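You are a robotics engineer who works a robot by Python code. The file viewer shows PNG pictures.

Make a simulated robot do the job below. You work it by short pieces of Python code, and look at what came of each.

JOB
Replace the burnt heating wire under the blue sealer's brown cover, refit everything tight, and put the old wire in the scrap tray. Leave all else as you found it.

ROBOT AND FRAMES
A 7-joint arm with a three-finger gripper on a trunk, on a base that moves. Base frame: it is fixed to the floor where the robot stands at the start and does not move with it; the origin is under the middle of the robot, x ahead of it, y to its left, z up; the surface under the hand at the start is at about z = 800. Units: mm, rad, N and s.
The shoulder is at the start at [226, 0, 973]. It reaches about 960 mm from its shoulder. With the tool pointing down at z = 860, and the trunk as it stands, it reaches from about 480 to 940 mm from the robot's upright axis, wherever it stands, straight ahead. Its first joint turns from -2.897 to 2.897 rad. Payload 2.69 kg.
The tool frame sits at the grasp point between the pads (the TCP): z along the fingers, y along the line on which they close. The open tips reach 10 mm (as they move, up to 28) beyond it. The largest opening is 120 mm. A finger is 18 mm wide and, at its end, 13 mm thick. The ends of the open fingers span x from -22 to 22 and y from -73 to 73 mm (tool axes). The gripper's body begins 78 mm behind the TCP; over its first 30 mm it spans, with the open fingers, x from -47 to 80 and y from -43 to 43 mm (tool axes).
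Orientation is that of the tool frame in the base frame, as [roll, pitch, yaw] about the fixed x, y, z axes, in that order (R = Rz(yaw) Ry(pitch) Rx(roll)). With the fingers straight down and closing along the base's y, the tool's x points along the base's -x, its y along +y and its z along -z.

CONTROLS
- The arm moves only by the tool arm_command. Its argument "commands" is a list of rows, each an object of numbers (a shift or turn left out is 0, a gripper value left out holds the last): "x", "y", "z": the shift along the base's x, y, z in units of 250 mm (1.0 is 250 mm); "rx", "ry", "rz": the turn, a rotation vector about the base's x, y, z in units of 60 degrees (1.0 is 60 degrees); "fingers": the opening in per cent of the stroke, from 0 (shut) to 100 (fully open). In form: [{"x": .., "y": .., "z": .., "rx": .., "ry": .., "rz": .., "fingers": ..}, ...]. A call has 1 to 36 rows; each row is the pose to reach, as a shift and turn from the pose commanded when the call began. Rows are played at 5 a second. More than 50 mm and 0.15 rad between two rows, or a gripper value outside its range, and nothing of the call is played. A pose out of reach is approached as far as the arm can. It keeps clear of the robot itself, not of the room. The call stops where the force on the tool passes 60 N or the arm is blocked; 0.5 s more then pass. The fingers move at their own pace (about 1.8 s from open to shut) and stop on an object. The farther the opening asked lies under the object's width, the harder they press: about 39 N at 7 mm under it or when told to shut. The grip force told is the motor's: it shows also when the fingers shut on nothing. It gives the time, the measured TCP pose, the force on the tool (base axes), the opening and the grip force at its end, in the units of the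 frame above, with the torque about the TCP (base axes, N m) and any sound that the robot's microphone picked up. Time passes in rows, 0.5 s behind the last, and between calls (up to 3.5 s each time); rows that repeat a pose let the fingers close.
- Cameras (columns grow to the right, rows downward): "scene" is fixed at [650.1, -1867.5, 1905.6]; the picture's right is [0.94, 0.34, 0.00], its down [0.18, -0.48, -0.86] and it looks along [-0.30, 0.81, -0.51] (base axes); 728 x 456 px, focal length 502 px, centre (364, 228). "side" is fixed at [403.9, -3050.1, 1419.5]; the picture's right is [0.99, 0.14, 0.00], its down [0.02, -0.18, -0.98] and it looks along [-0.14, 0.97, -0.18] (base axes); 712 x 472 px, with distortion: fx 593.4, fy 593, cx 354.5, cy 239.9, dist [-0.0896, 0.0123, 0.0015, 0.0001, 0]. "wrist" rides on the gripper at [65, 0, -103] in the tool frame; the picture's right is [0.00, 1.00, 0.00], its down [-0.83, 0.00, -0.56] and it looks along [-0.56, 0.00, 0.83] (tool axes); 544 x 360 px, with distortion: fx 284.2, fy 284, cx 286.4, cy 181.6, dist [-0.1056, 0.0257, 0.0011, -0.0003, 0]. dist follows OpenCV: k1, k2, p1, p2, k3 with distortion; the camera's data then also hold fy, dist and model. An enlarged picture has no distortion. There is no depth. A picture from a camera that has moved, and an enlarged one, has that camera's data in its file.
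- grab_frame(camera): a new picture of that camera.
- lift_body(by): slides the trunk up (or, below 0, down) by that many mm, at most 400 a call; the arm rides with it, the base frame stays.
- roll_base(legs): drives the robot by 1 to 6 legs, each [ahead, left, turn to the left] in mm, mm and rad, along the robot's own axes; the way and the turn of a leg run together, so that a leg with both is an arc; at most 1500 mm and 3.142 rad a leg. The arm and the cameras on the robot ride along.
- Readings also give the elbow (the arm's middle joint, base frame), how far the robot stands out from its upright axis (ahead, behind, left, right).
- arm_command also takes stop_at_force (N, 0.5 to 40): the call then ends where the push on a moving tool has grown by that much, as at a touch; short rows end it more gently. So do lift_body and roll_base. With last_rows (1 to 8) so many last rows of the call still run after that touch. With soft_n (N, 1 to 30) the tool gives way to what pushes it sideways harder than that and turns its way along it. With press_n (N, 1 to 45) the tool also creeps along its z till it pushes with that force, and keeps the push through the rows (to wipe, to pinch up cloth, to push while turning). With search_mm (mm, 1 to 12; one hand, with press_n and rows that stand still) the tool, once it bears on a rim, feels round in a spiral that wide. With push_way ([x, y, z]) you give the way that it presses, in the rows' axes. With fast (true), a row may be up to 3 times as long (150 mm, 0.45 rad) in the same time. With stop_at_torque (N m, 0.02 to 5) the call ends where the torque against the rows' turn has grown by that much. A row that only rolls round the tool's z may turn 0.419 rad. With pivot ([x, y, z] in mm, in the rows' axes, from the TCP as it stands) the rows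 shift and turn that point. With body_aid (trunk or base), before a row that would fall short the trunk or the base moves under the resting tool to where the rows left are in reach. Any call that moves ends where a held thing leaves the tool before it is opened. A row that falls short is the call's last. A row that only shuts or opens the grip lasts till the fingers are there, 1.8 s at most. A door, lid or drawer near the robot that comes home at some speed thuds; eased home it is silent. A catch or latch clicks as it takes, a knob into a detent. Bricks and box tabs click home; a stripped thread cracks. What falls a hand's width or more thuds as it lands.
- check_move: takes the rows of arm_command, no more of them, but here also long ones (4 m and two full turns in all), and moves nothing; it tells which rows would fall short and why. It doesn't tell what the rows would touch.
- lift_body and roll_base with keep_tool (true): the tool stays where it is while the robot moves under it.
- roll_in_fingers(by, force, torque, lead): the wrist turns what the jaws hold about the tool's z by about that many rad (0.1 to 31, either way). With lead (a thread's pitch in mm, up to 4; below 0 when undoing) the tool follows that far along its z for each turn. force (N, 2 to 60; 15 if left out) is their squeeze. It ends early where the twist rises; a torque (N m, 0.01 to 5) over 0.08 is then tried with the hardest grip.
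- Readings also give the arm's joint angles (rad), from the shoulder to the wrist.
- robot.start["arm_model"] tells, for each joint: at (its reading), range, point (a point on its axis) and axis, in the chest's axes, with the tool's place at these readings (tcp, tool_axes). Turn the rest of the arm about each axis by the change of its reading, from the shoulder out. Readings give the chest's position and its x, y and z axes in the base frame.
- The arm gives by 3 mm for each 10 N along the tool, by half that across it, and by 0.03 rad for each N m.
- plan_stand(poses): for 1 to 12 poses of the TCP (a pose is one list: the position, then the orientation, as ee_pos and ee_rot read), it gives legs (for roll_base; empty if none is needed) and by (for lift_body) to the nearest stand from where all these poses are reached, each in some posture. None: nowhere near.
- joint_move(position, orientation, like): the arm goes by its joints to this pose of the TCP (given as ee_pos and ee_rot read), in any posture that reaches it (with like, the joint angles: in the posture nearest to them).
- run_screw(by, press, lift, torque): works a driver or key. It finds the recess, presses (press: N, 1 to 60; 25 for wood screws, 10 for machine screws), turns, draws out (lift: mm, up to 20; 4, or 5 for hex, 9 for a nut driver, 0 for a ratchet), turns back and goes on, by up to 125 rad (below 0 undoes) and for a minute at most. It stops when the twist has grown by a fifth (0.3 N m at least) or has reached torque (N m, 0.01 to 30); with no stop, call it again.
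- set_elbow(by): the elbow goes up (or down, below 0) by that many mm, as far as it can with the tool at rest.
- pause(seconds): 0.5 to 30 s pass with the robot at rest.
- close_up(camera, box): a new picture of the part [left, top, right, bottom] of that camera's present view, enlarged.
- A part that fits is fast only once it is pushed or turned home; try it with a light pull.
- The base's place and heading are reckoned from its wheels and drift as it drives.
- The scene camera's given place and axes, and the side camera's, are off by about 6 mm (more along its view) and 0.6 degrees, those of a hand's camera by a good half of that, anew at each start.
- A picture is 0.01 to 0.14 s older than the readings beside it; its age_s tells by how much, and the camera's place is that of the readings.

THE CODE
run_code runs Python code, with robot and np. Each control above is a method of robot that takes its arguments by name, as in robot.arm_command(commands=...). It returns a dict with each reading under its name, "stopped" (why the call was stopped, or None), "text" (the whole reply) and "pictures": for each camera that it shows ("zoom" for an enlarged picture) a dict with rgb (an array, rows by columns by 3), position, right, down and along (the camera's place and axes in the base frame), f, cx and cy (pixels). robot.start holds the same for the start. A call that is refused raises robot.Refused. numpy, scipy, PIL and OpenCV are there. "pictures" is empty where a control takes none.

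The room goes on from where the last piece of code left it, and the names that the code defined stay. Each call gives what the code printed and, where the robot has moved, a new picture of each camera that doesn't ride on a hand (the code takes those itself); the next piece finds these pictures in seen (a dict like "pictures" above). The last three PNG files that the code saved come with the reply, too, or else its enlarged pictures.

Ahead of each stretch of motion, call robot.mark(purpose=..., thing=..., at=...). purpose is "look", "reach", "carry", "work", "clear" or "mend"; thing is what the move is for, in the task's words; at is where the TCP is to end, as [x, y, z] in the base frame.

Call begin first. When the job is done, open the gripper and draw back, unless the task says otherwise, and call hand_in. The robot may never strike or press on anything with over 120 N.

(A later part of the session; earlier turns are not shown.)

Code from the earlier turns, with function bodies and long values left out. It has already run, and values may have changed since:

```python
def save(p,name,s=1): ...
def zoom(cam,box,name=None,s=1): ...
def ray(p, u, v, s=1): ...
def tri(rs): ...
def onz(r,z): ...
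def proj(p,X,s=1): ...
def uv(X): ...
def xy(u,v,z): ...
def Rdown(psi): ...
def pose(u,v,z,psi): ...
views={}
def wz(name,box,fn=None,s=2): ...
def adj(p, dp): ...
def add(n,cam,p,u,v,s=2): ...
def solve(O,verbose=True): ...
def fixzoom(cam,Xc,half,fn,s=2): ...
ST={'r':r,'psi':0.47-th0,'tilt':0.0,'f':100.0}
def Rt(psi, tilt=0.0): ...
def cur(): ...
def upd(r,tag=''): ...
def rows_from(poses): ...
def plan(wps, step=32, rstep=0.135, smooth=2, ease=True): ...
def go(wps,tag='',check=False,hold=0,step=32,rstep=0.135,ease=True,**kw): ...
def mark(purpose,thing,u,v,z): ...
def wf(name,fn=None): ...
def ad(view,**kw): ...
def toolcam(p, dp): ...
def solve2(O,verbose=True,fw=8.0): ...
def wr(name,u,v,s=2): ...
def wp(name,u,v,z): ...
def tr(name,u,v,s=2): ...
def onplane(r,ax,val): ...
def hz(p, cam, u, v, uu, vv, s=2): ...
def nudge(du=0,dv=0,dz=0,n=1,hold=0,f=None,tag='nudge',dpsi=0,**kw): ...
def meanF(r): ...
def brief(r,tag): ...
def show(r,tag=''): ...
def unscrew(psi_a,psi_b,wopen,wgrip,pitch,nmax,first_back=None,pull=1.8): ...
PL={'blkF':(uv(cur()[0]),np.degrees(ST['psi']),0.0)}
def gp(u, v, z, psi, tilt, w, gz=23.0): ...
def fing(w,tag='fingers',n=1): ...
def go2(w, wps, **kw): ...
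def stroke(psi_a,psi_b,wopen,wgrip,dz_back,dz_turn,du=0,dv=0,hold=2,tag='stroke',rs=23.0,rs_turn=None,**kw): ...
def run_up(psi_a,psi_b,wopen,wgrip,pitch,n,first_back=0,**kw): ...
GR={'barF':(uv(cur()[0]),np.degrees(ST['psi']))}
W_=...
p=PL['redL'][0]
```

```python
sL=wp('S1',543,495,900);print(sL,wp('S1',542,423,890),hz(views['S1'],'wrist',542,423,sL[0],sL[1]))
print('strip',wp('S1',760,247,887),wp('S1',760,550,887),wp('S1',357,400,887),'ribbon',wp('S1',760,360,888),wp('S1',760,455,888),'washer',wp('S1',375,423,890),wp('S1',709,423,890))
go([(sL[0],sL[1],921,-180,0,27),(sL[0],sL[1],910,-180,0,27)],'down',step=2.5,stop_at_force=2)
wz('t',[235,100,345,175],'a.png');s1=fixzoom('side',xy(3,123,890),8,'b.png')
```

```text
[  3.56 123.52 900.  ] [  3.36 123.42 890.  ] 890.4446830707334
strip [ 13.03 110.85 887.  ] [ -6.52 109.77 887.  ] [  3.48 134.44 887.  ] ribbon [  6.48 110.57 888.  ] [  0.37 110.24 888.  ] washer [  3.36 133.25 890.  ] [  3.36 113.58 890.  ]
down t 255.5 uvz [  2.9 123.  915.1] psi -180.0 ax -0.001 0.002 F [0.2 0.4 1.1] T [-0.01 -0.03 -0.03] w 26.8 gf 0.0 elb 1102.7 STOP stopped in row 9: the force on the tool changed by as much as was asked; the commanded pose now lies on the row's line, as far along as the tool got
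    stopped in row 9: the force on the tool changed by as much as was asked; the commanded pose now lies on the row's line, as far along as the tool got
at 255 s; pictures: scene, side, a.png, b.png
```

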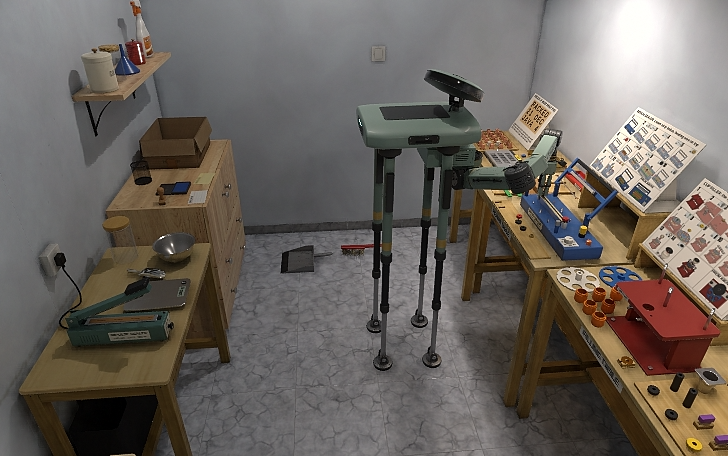

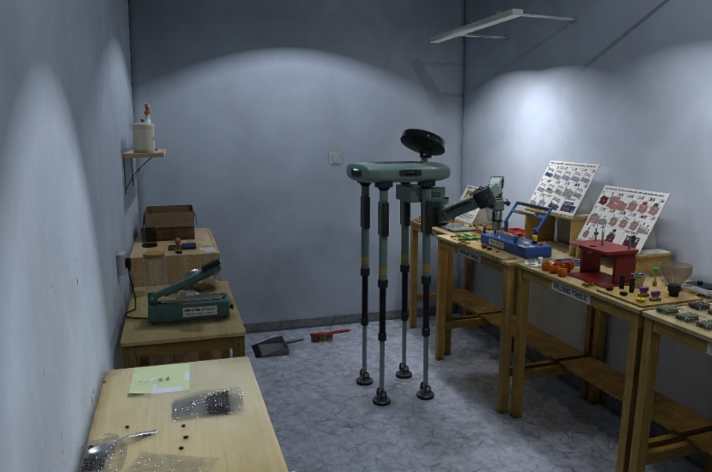

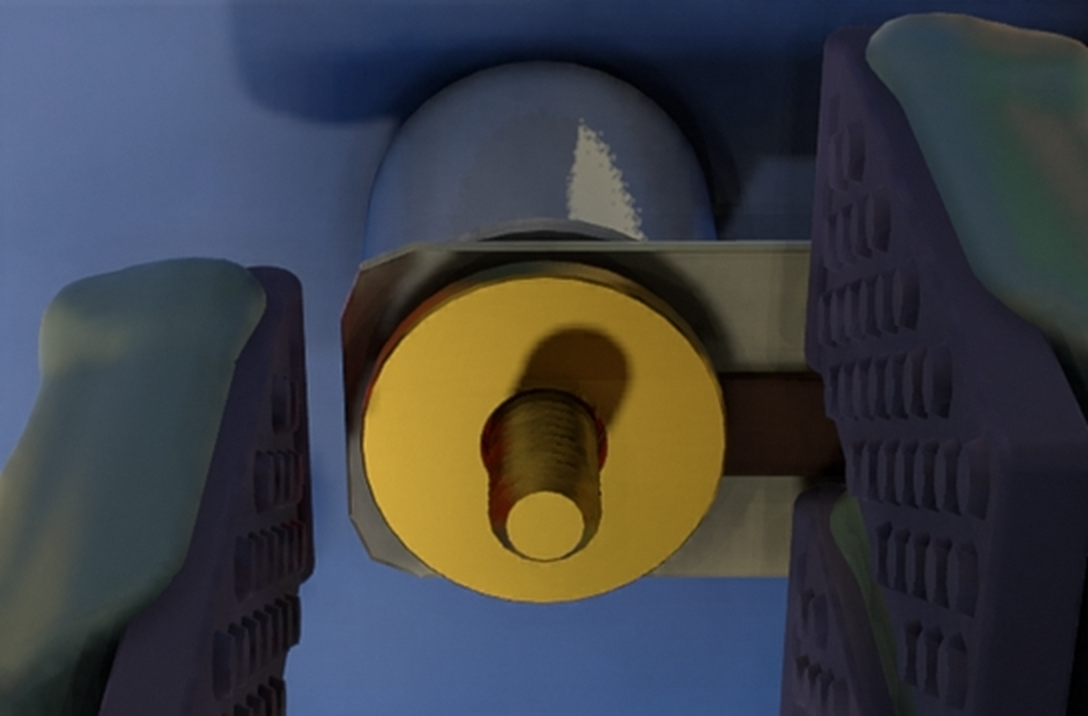

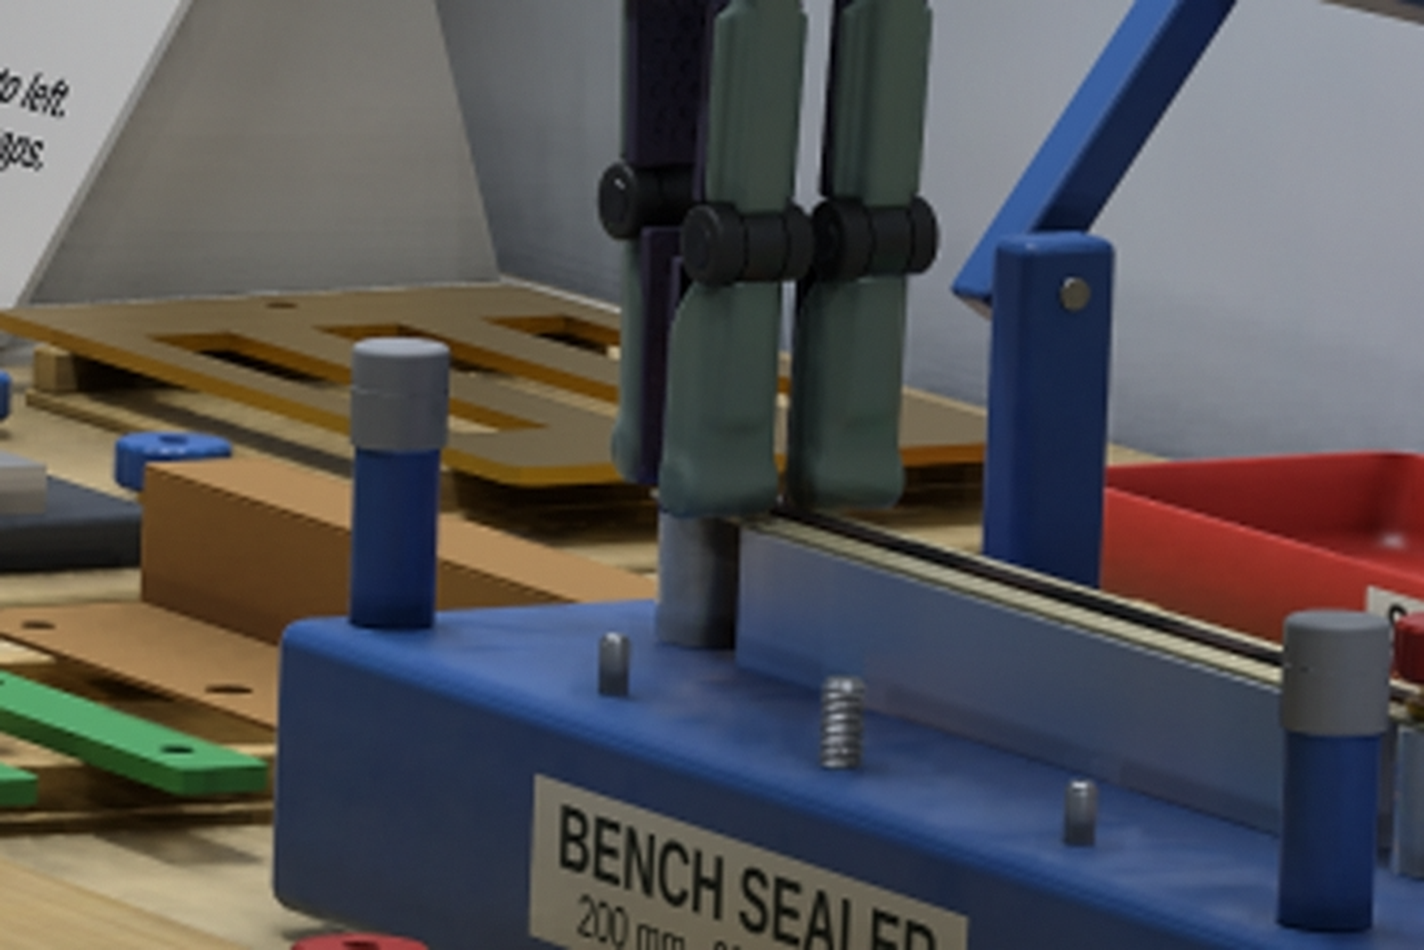

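```python
nudge(dv=0.8,f=14,hold=2,tag='grip')
wz('t',[235,100,345,175],'a.png')
```

```text
grip t 256.6 uvz [  3.6 124.3 915. ] psi -179.9 ax -0.001 0.002 F [ 0.2 -0.1 -0.3] T [ 0.03 -0.   -0.01] w 18.5 gf 19.7 elb 1098.9
at 257 s; pictures: scene, side, a.png
```

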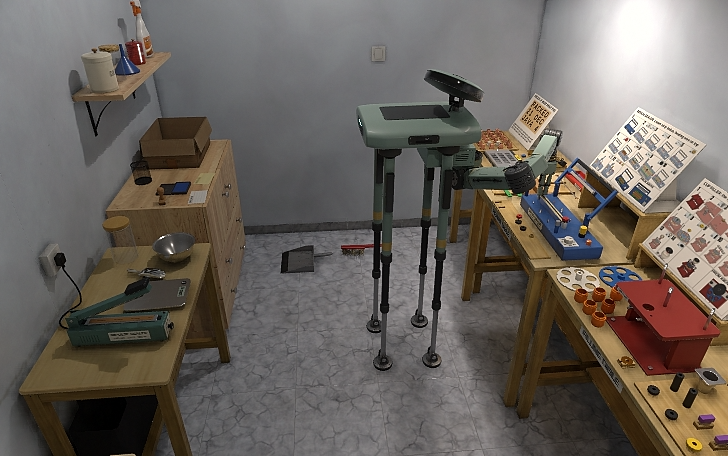

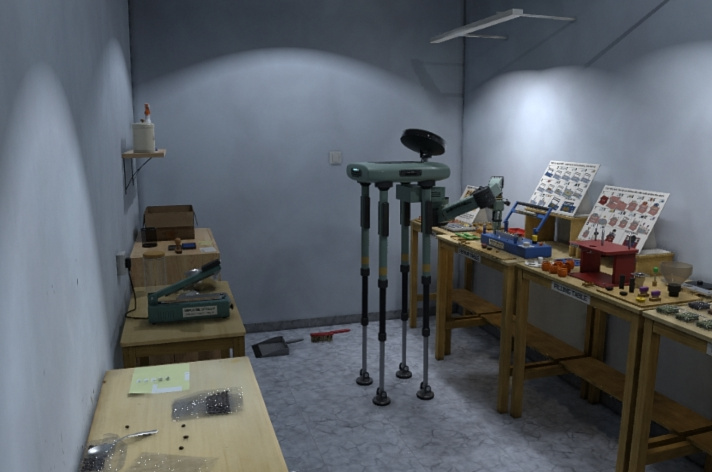

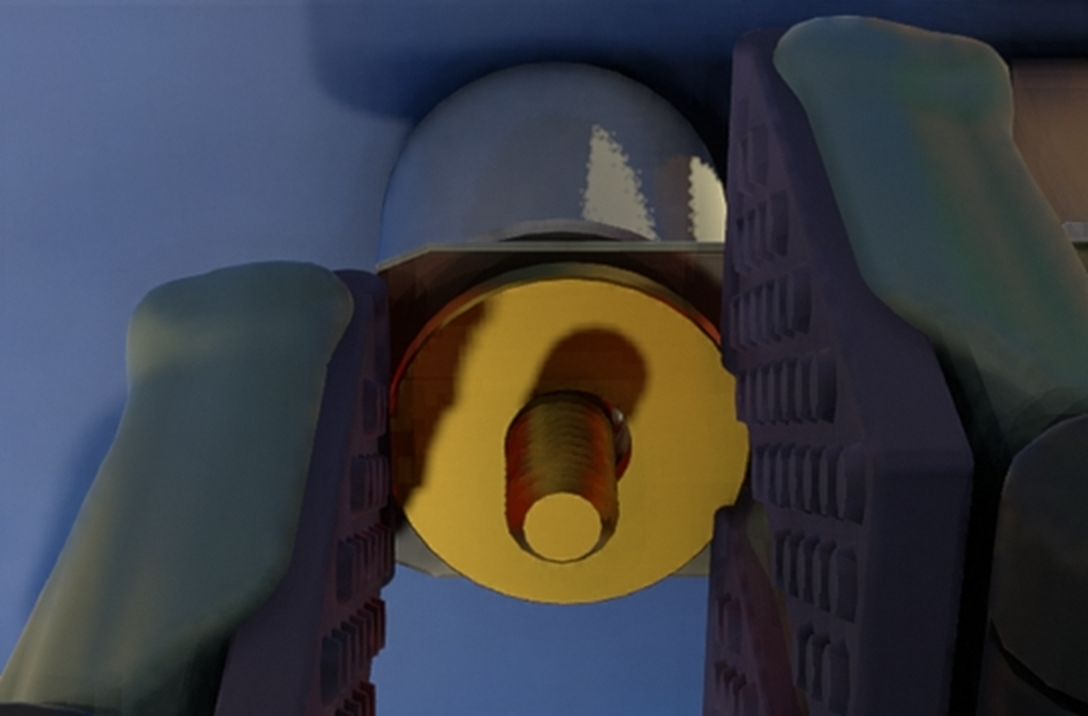

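```python
GR['washL']=(uv(cur()[0]),np.degrees(ST['psi']))
mark('carry','left washer',-130,-148,836)
nudge(dv=0.4,dz=18,n=6,stop_at_force=5,tag='lift')
wz('t',[235,85,345,175],'a.png');s1=fixzoom('side',xy(3,123,895),8,'b.png')
go([(-10,110,950,-180,0,None),(-115,-120,945,-180,0,None),(-130,-146,900,-180,0,None),(-130,-148,832,-180,0,None)],check=True)
```

```text
lift t 258.3 uvz [  4.6 124.5 934.3] psi -180.0 ax -0.001 0.004 F [ 0.4 -0.7  0.2] T [-0.01 -0.02  0.02] w 18.5 gf 18.4 elb 1108.0 
15 every row is in reach
at 258 s; pictures: scene, side, a.png, b.png
```

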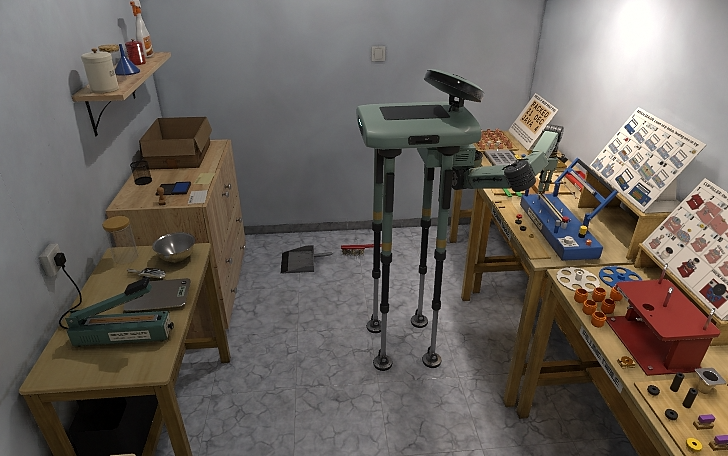

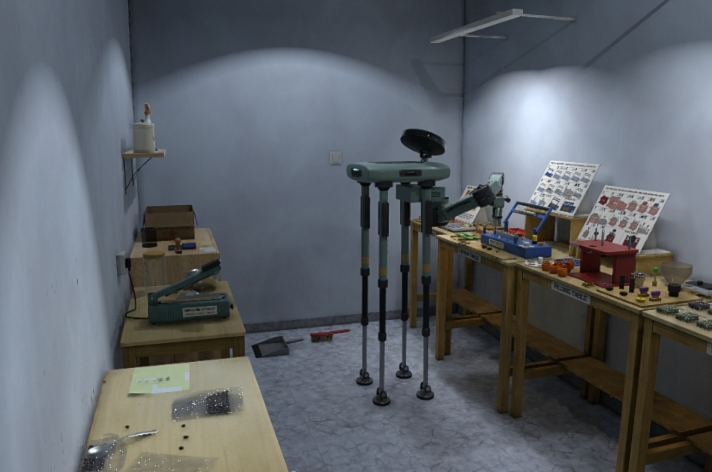

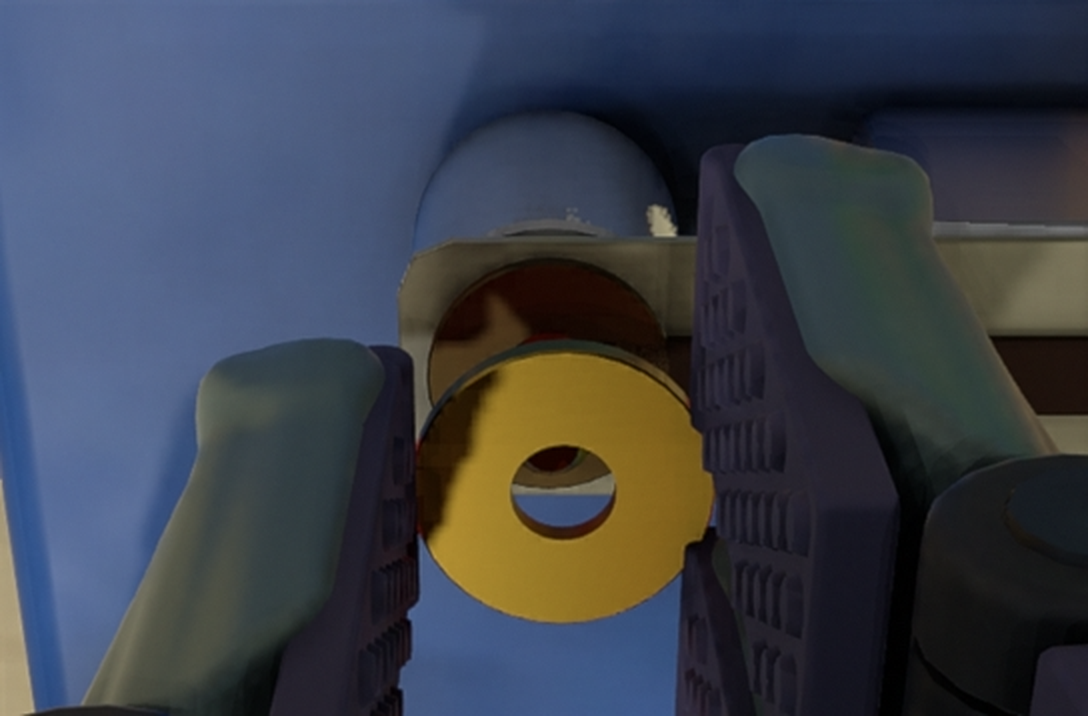

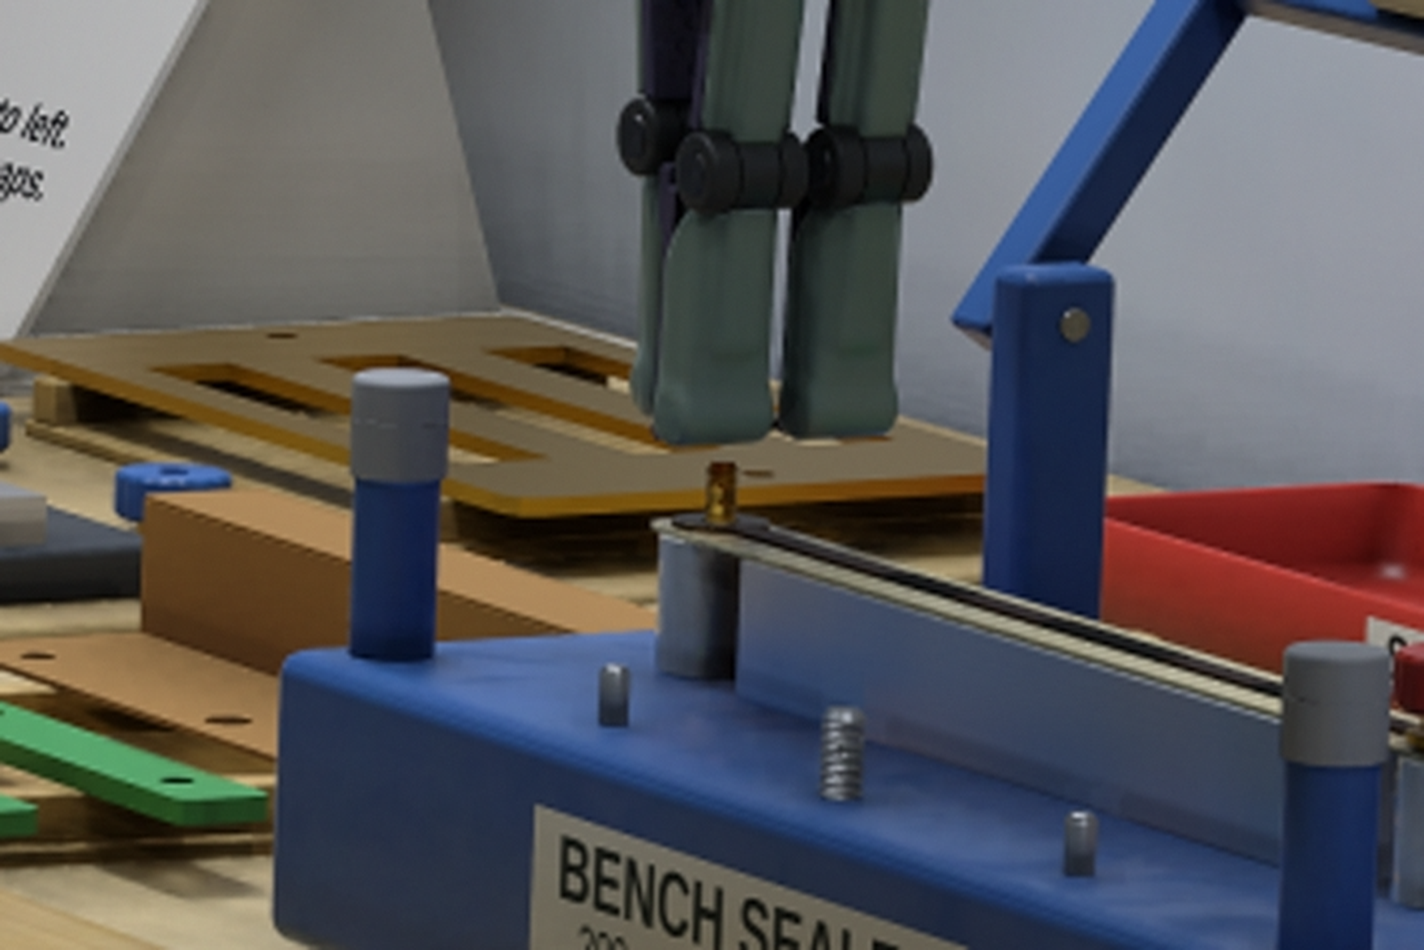

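```python
views['washL_hand']=views['t']
go([(-10,110,950,-180,0,None),(-115,-120,945,-180,0,None),(-130,-146,900,-180,0,None),(-130,-148,844,-180,0,None)],'carry',step=28)
nudge(dz=-14,n=7,stop_at_force=2,tag='set')
assert ST['r']['stopped']
PL['washL']=(uv(cur()[0]),np.degrees(ST['psi']),0);p=PL['washL'][0]
wz('t',[235,85,345,175],'c.png')
mark('reach','right red nut',4,-125,922)
go2(27,[(p[0],p[1],870,-180,0,27),(-118,-142,940,-190,0,30),(-20,-127,958,-215,0,33),(3.5,-125.5,952,-220,0,33),(3.5,-125.5,942,-220,0,33)],tag='toRedR',step=28)
wf('T','a.png');wz('T1',[200,75,380,195],'b.png')
```

```text
carry t 261.9 uvz [-130.1 -147.4  844.3] psi -179.9 ax 0.001 -0.002 F [ 0.   0.1 -0.3] T [0.02 0.01 0.02] w 18.5 gf 18.8 elb 983.0 
set t 263.6 uvz [-132.5 -148.8  836.5] psi -179.9 ax 0.001 -0.002 F [ 0.5 -0.4  0.9] T [ 0.04 -0.02  0.01] w 18.5 gf 19.0 elb 966.1 STOP stopped in row 6: the force on the tool changed by as much as was asked; the commanded pose now lies on the row's line, as far along as the tool got
    stopped in row 6: the force on the tool changed by as much as was asked; the commanded pose now lies on the row's line, as far along as the tool got
toRedR t 267.2 uvz [   5.3 -124.8  939.6] psi -220.0 ax -0.005 -0.004 F [ 0.  -0.2  0.7] T [ 0.01  0.   -0.01] w 32.4 gf 0.0 elb 1105.0
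at 267 s; pictures: scene, side, c.png, a.png, b.png
```

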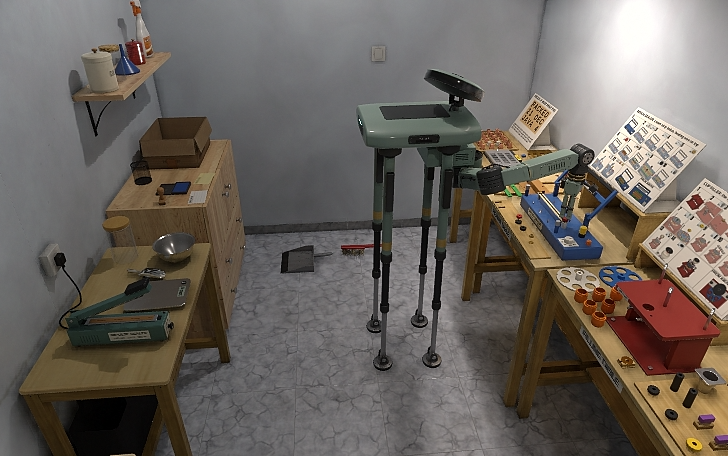

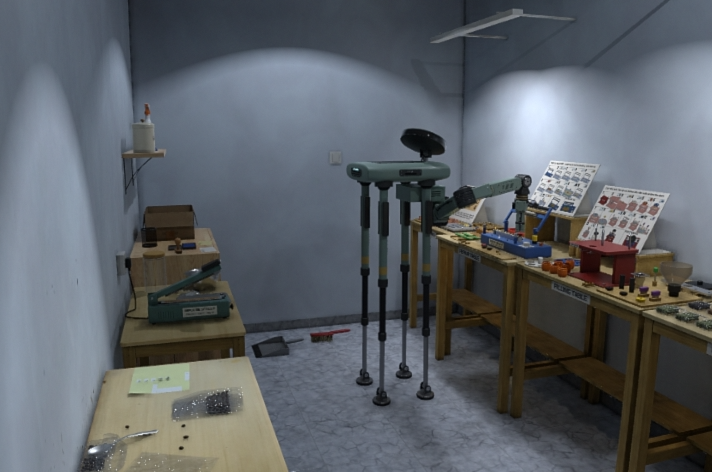

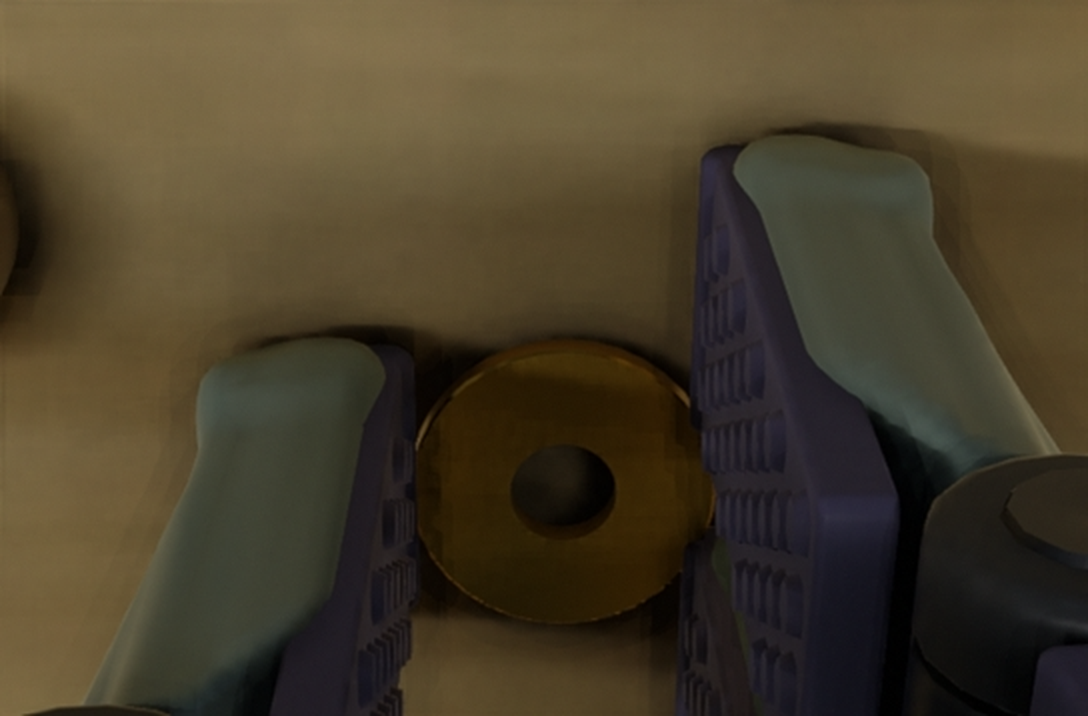

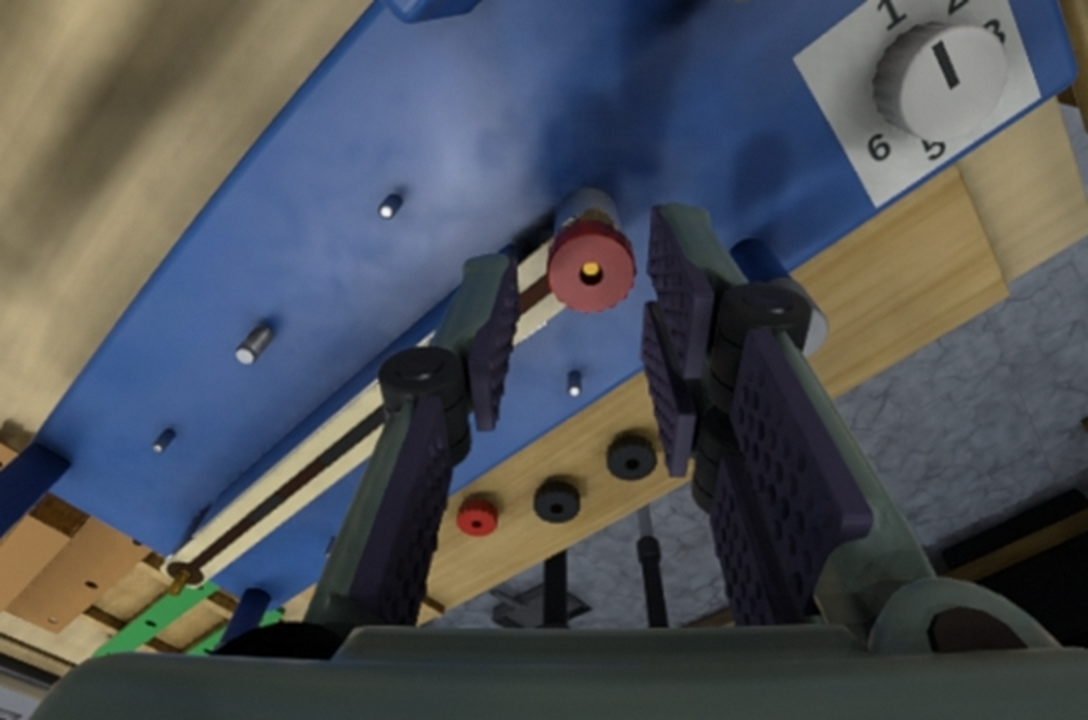

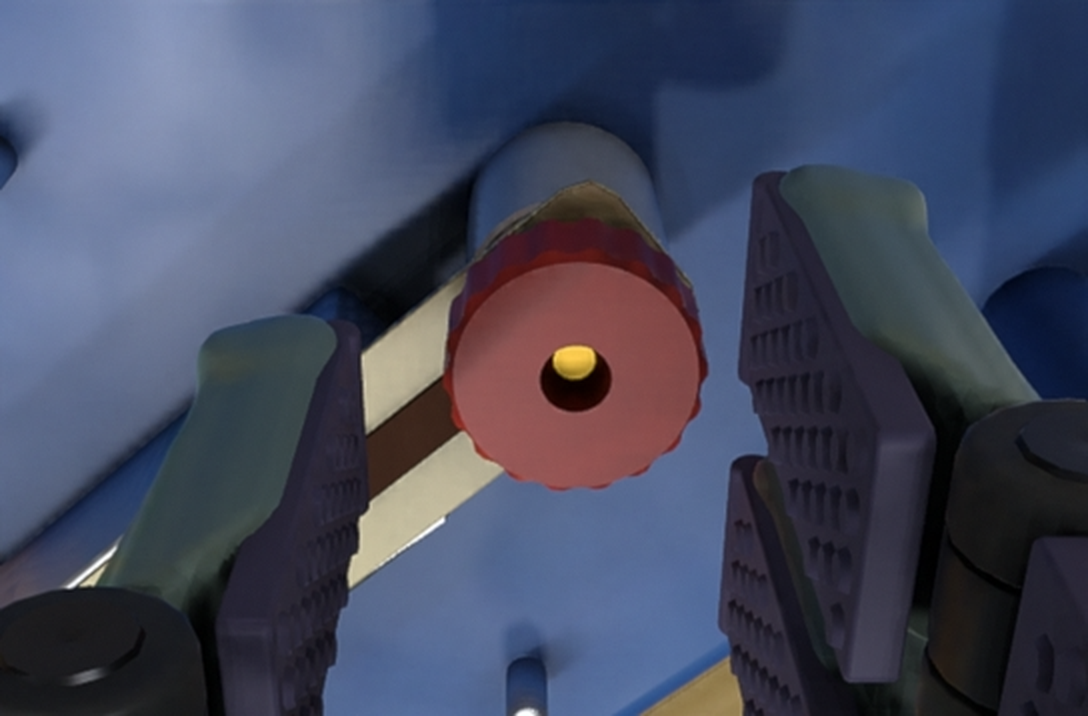

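```python
n_=wp('T1',575,378,903);print(n_,ST['r']['joint angles'])
go([(n_[0],n_[1],932,-220,0,32),(n_[0],n_[1],921.5,-220,0,32)],'down',step=7,stop_at_force=6)
assert not ST['r']['stopped']
mark('work','right red nut',4,-126,930)
stroke(-220,-45,32,12,0,0.7,rs=12,tag='break')
print(ST['r']['joint angles'])
assert not ST['r']['stopped']
ok=run_up(-275,-45,31,20,1.5,5)
wz('t',[200,75,380,195],'a.png')
```

```text
[   3.04 -125.9   903.  ] [1.717, 1.936, -1.297, 1.822, -1.147, 1.733, 0.918]
down t 268.6 uvz [   2.7 -125.1  924.2] psi -220.0 ax 0.006 0.006 F [0.  0.  0.6] T [-0.02 -0.01  0.05] w 32.4 gf 0.1 elb 1093.3 
break t 273.1 uvz [   2.6 -127.8  923.6] psi -44.8 ax -0.003 -0.004 F [ 3.3 -2.5  0.1] T [-0.13 -0.14 -0.02] w 24.0 gf 38.7 elb 1076.3 
[1.71, 1.847, -1.272, 1.85, -1.22, 1.773, -2.11]
r0 t 279.4 uvz [   2.7 -125.8  924.1] psi -45.2 ax -0.002 -0.002 F [ 3.2 -0.6 -1.5] T [ 0.02 -0.03 -0.05] w 23.5 gf 14.5 elb 1075.5 
r1 t 285.3 uvz [   3.2 -126.1  925.2] psi -44.8 ax -0.003 -0.005 F [ 3.3 -3.  -0.5] T [ 0.01 -0.07 -0.01] w 23.5 gf 14.9 elb 1070.6 
r2 t 291.9 uvz [   1.5 -125.4  926. ] psi -45.0 ax -0.005 0.005 F [-0.8  3.9  0.5] T [ 0.04 -0.02 -0.02] w 24.0 gf 14.6 elb 1082.3 
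r3 t 297.6 uvz [   4.  -125.7  926.7] psi -45.0 ax 0.001 0.003 F [ 4.3 -0.6  0. ] T [ 0.   -0.02 -0.04] w 24.0 gf 14.3 elb 1081.0 
r4 t 303.6 uvz [   3.6 -125.6  927. ] psi -44.9 ax -0.004 -0.005 F [ 1.1 -2.2 -0.6] T [-0.12 -0.02 -0.04] w 23.5 gf 14.9 elb 1078.6
at 304 s; pictures: scene, side, a.png
```

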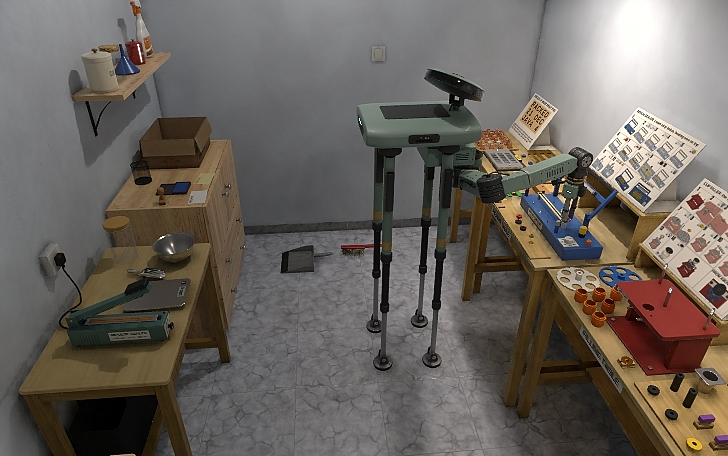

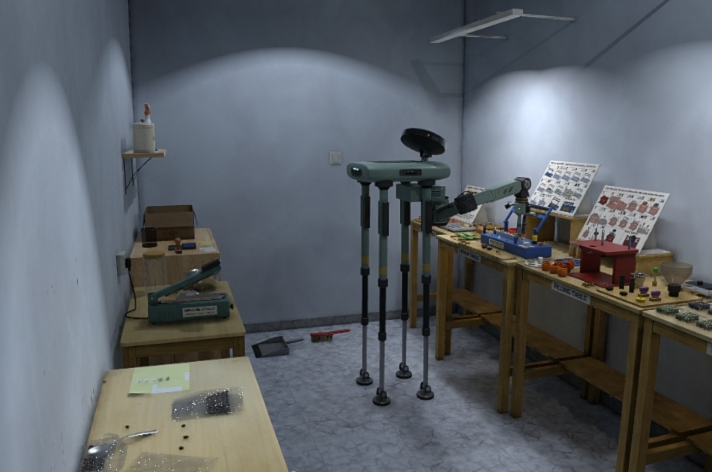

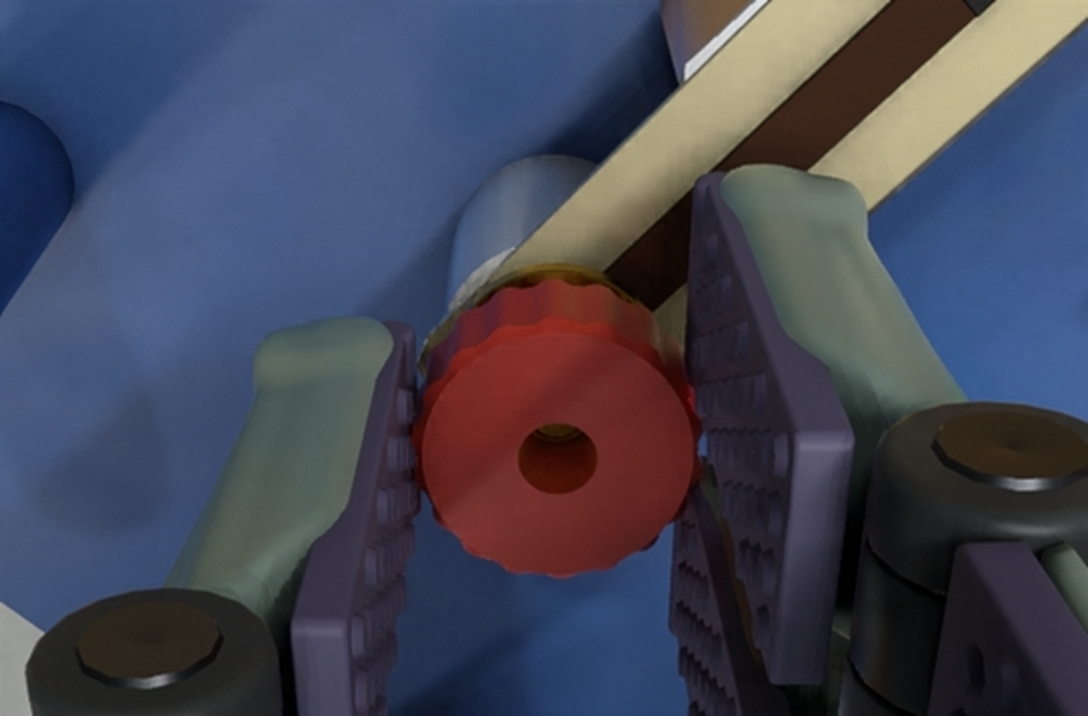

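```python
n=unscrew(-275,-45,31,20,1.5,3,first_back=0,pull=2.2)
p=uv(cur()[0])
W_=[(p[0],p[1],950,-45,0,None),(-40,-145,958,-60,0,None),(-118,-188,935,-85,0,None),(-130,-193,890,-90,0,None),(-130,-193,848,-90,0,None)]
go(W_,check=True,step=28)
go([(p[0],p[1],914,0,0,None)],check=True)
go(W_[:3]+[(-130,-236,890,-90,0,None),(-130,-236,833,-90,0,None)],check=True,step=28)
s1=fixzoom('scene',xy(3,-125,900),10,'a.png')
```

```text
u0 t 309.6 uvz [   2.3 -126.1  931.9] psi -45.0 ax -0.004 -0.003 F [-0.3  0.1 -0.1] T [-0.01  0.03 -0.01] w 23.5 gf 18.8 elb 1073.4 
11 every row is in reach
8 every row is in reach
12 every row is in reach
at 310 s; pictures: scene, side, a.png
```

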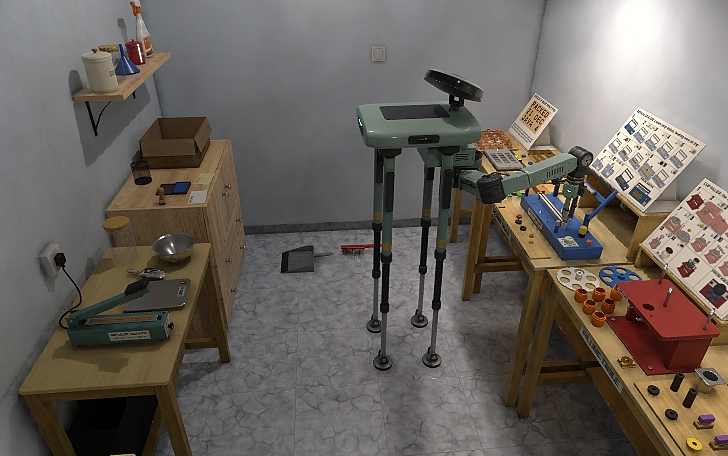

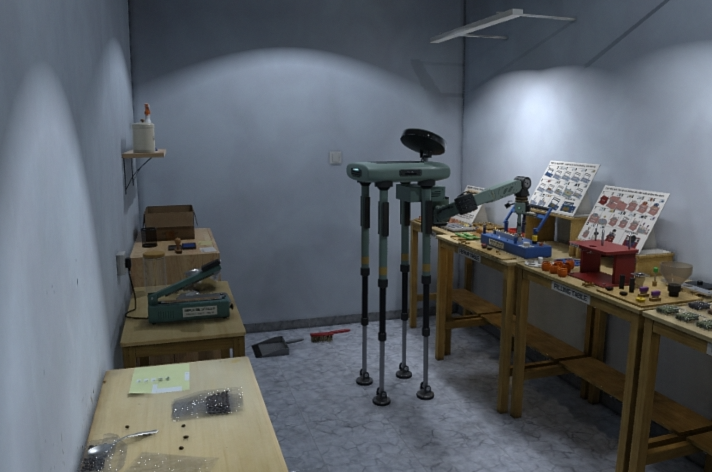

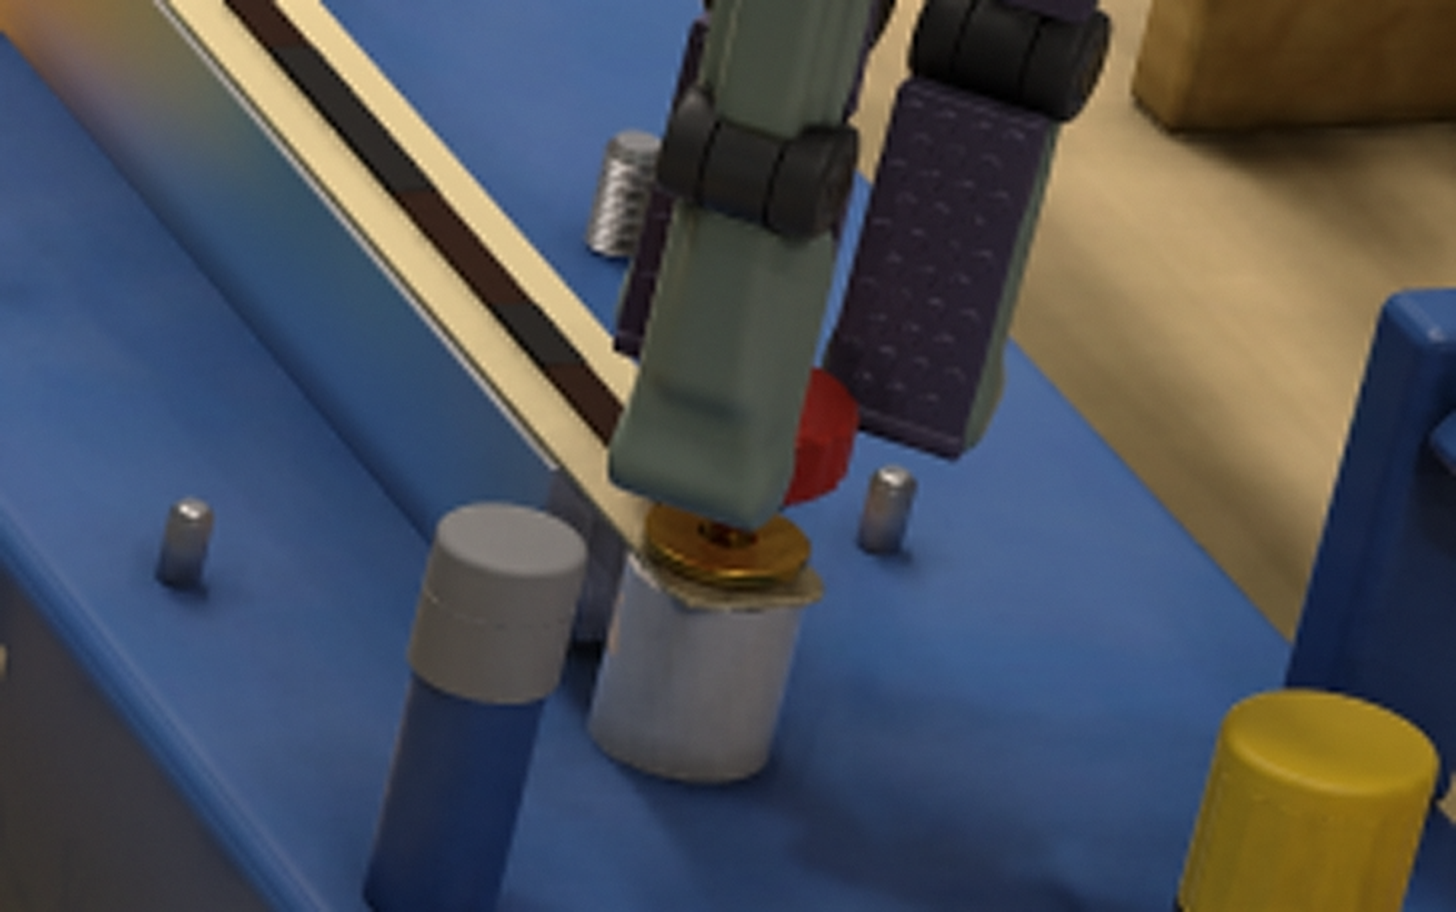

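```python
mark('carry','right red nut',-130,-193,841)
go([(p[0],p[1],953,-45,0,None),(-35,-142,962,-60,0,None),(-118,-188,945,-85,0,None),(-130,-193,890,-90,0,None),(-130,-193,850,-90,0,None)],'carry',step=28)
nudge(dz=-14,n=7,stop_at_force=2.5,tag='set')
assert ST['r']['stopped']
PL['redR']=(uv(cur()[0]),np.degrees(ST['psi']),0);p=PL['redR'][0]
mark('reach','right washer',3,-126,915)
go2(32,[(p[0],p[1],875,-90,0,32),(-115,-183,945,-70,0,30),(-25,-135,958,-12,0,27),(3,-126,945,0,0,27),(3,-126,932,0,0,27)],tag='toW',step=28)
print(ST['r']['joint angles'])
wf('U','a.png');wz('U1',[235,90,345,165],'b.png')
```

```text
carry t 312.4 uvz [-129.8 -192.9  849.2] psi -90.0 ax -0.002 0.002 F [ 0.5 -0.3  0.3] T [-0.01  0.02 -0.02] w 23.5 gf 17.7 elb 995.9 
set t 314.1 uvz [-129.  -192.2  842.8] psi -90.0 ax 0.000 0.002 F [-0.5  0.  -0.1] T [ 0.01  0.03 -0.02] w 23.5 gf 18.1 elb 982.4 STOP stopped in row 6: the force on the tool changed by as much as was asked; the commanded pose now lies on the row's line, as far along as the tool got
    stopped in row 6: the force on the tool changed by as much as was asked; the commanded pose now lies on the row's line, as far along as the tool got
toW t 317.9 uvz [   1.7 -127.3  930.4] psi -0.2 ax 0.003 -0.003 F [-0.6  0.6 -0.2] T [ 0.01  0.03 -0.01] w 27.2 gf 0.0 elb 1071.5 
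[1.709, 1.84, -1.243, 1.843, -1.216, 1.798, -2.887]
at 318 s; pictures: scene, side, a.png, b.png
```

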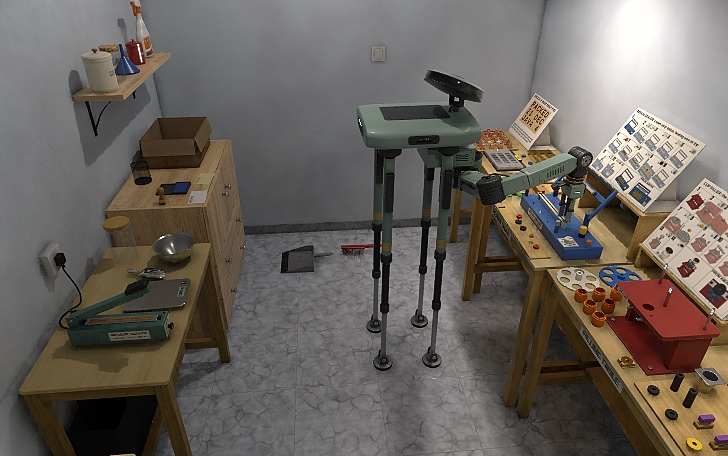

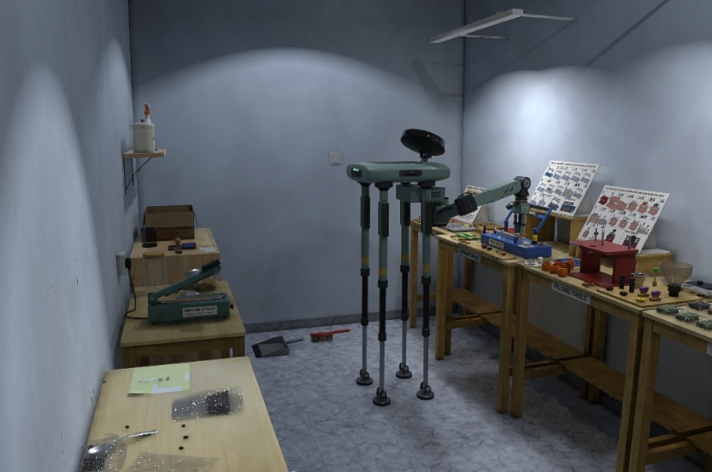

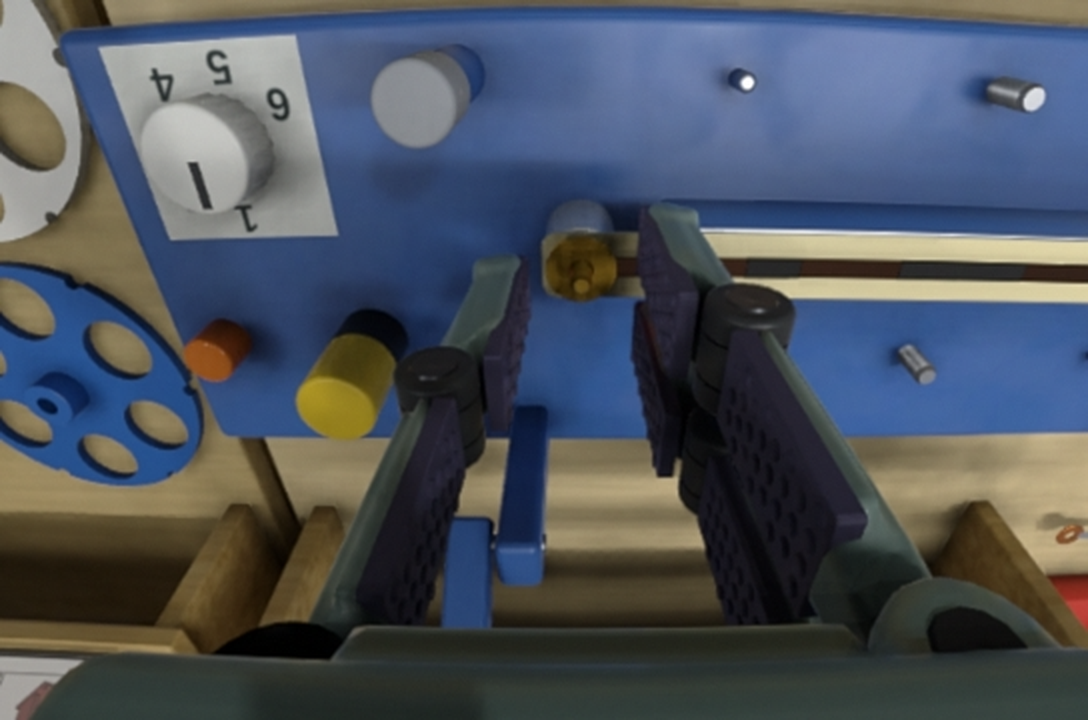

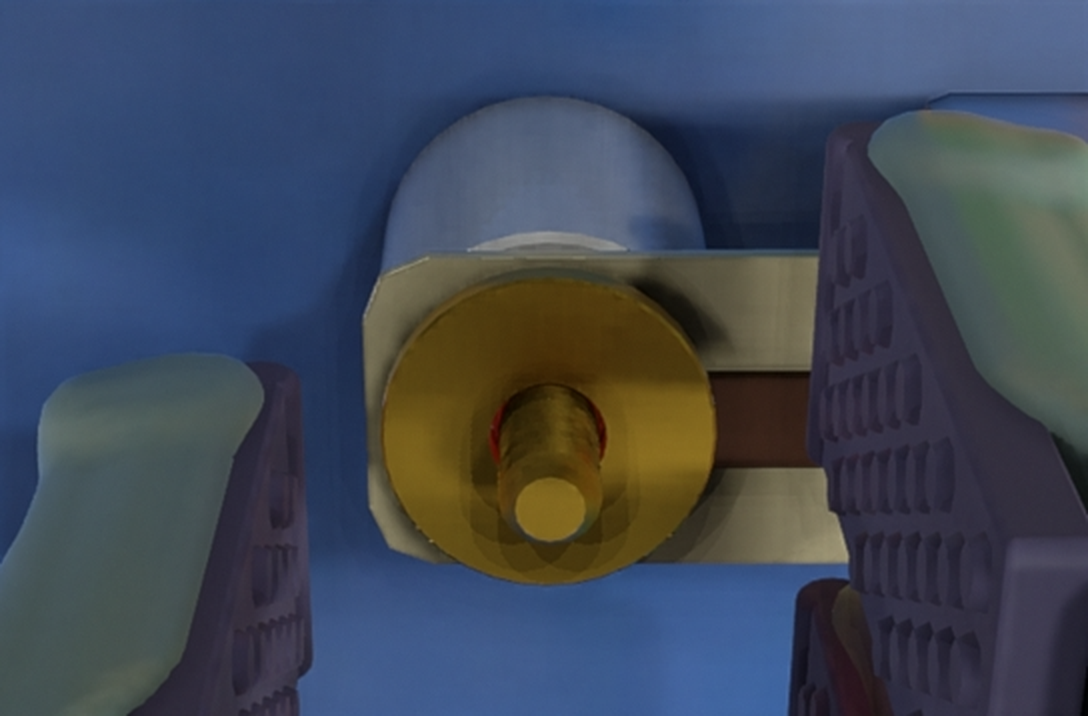

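```python
sR=wp('U1',550,509,900);print(sR)
print(onplane(tr('washL_hand',564,492),2,25.2))
go([(sR[0],sR[1]-0.5,921,0,0,27),(sR[0],sR[1]-0.5,910,0,0,27)],'down',step=2.5,stop_at_force=2)
wz('t',[235,100,345,175],'a.png')
```

```text
[   2.03 -127.18  900.  ]
[ 0.26  0.76 25.2 ]
down t 320.2 uvz [   2.8 -126.8  916.4] psi -0.3 ax -0.004 -0.001 F [-0.4  0.5  0.4] T [ 0.04 -0.02  0.02] w 27.2 gf 0.6 elb 1064.7 STOP stopped in row 9: the force on the tool changed by as much as was asked; the commanded pose now lies on the row's line, as far along as the tool got
    stopped in row 9: the force on the tool changed by as much as was asked; the commanded pose now lies on the row's line, as far along as the tool got
at 320 s; pictures: scene, side, a.png
```

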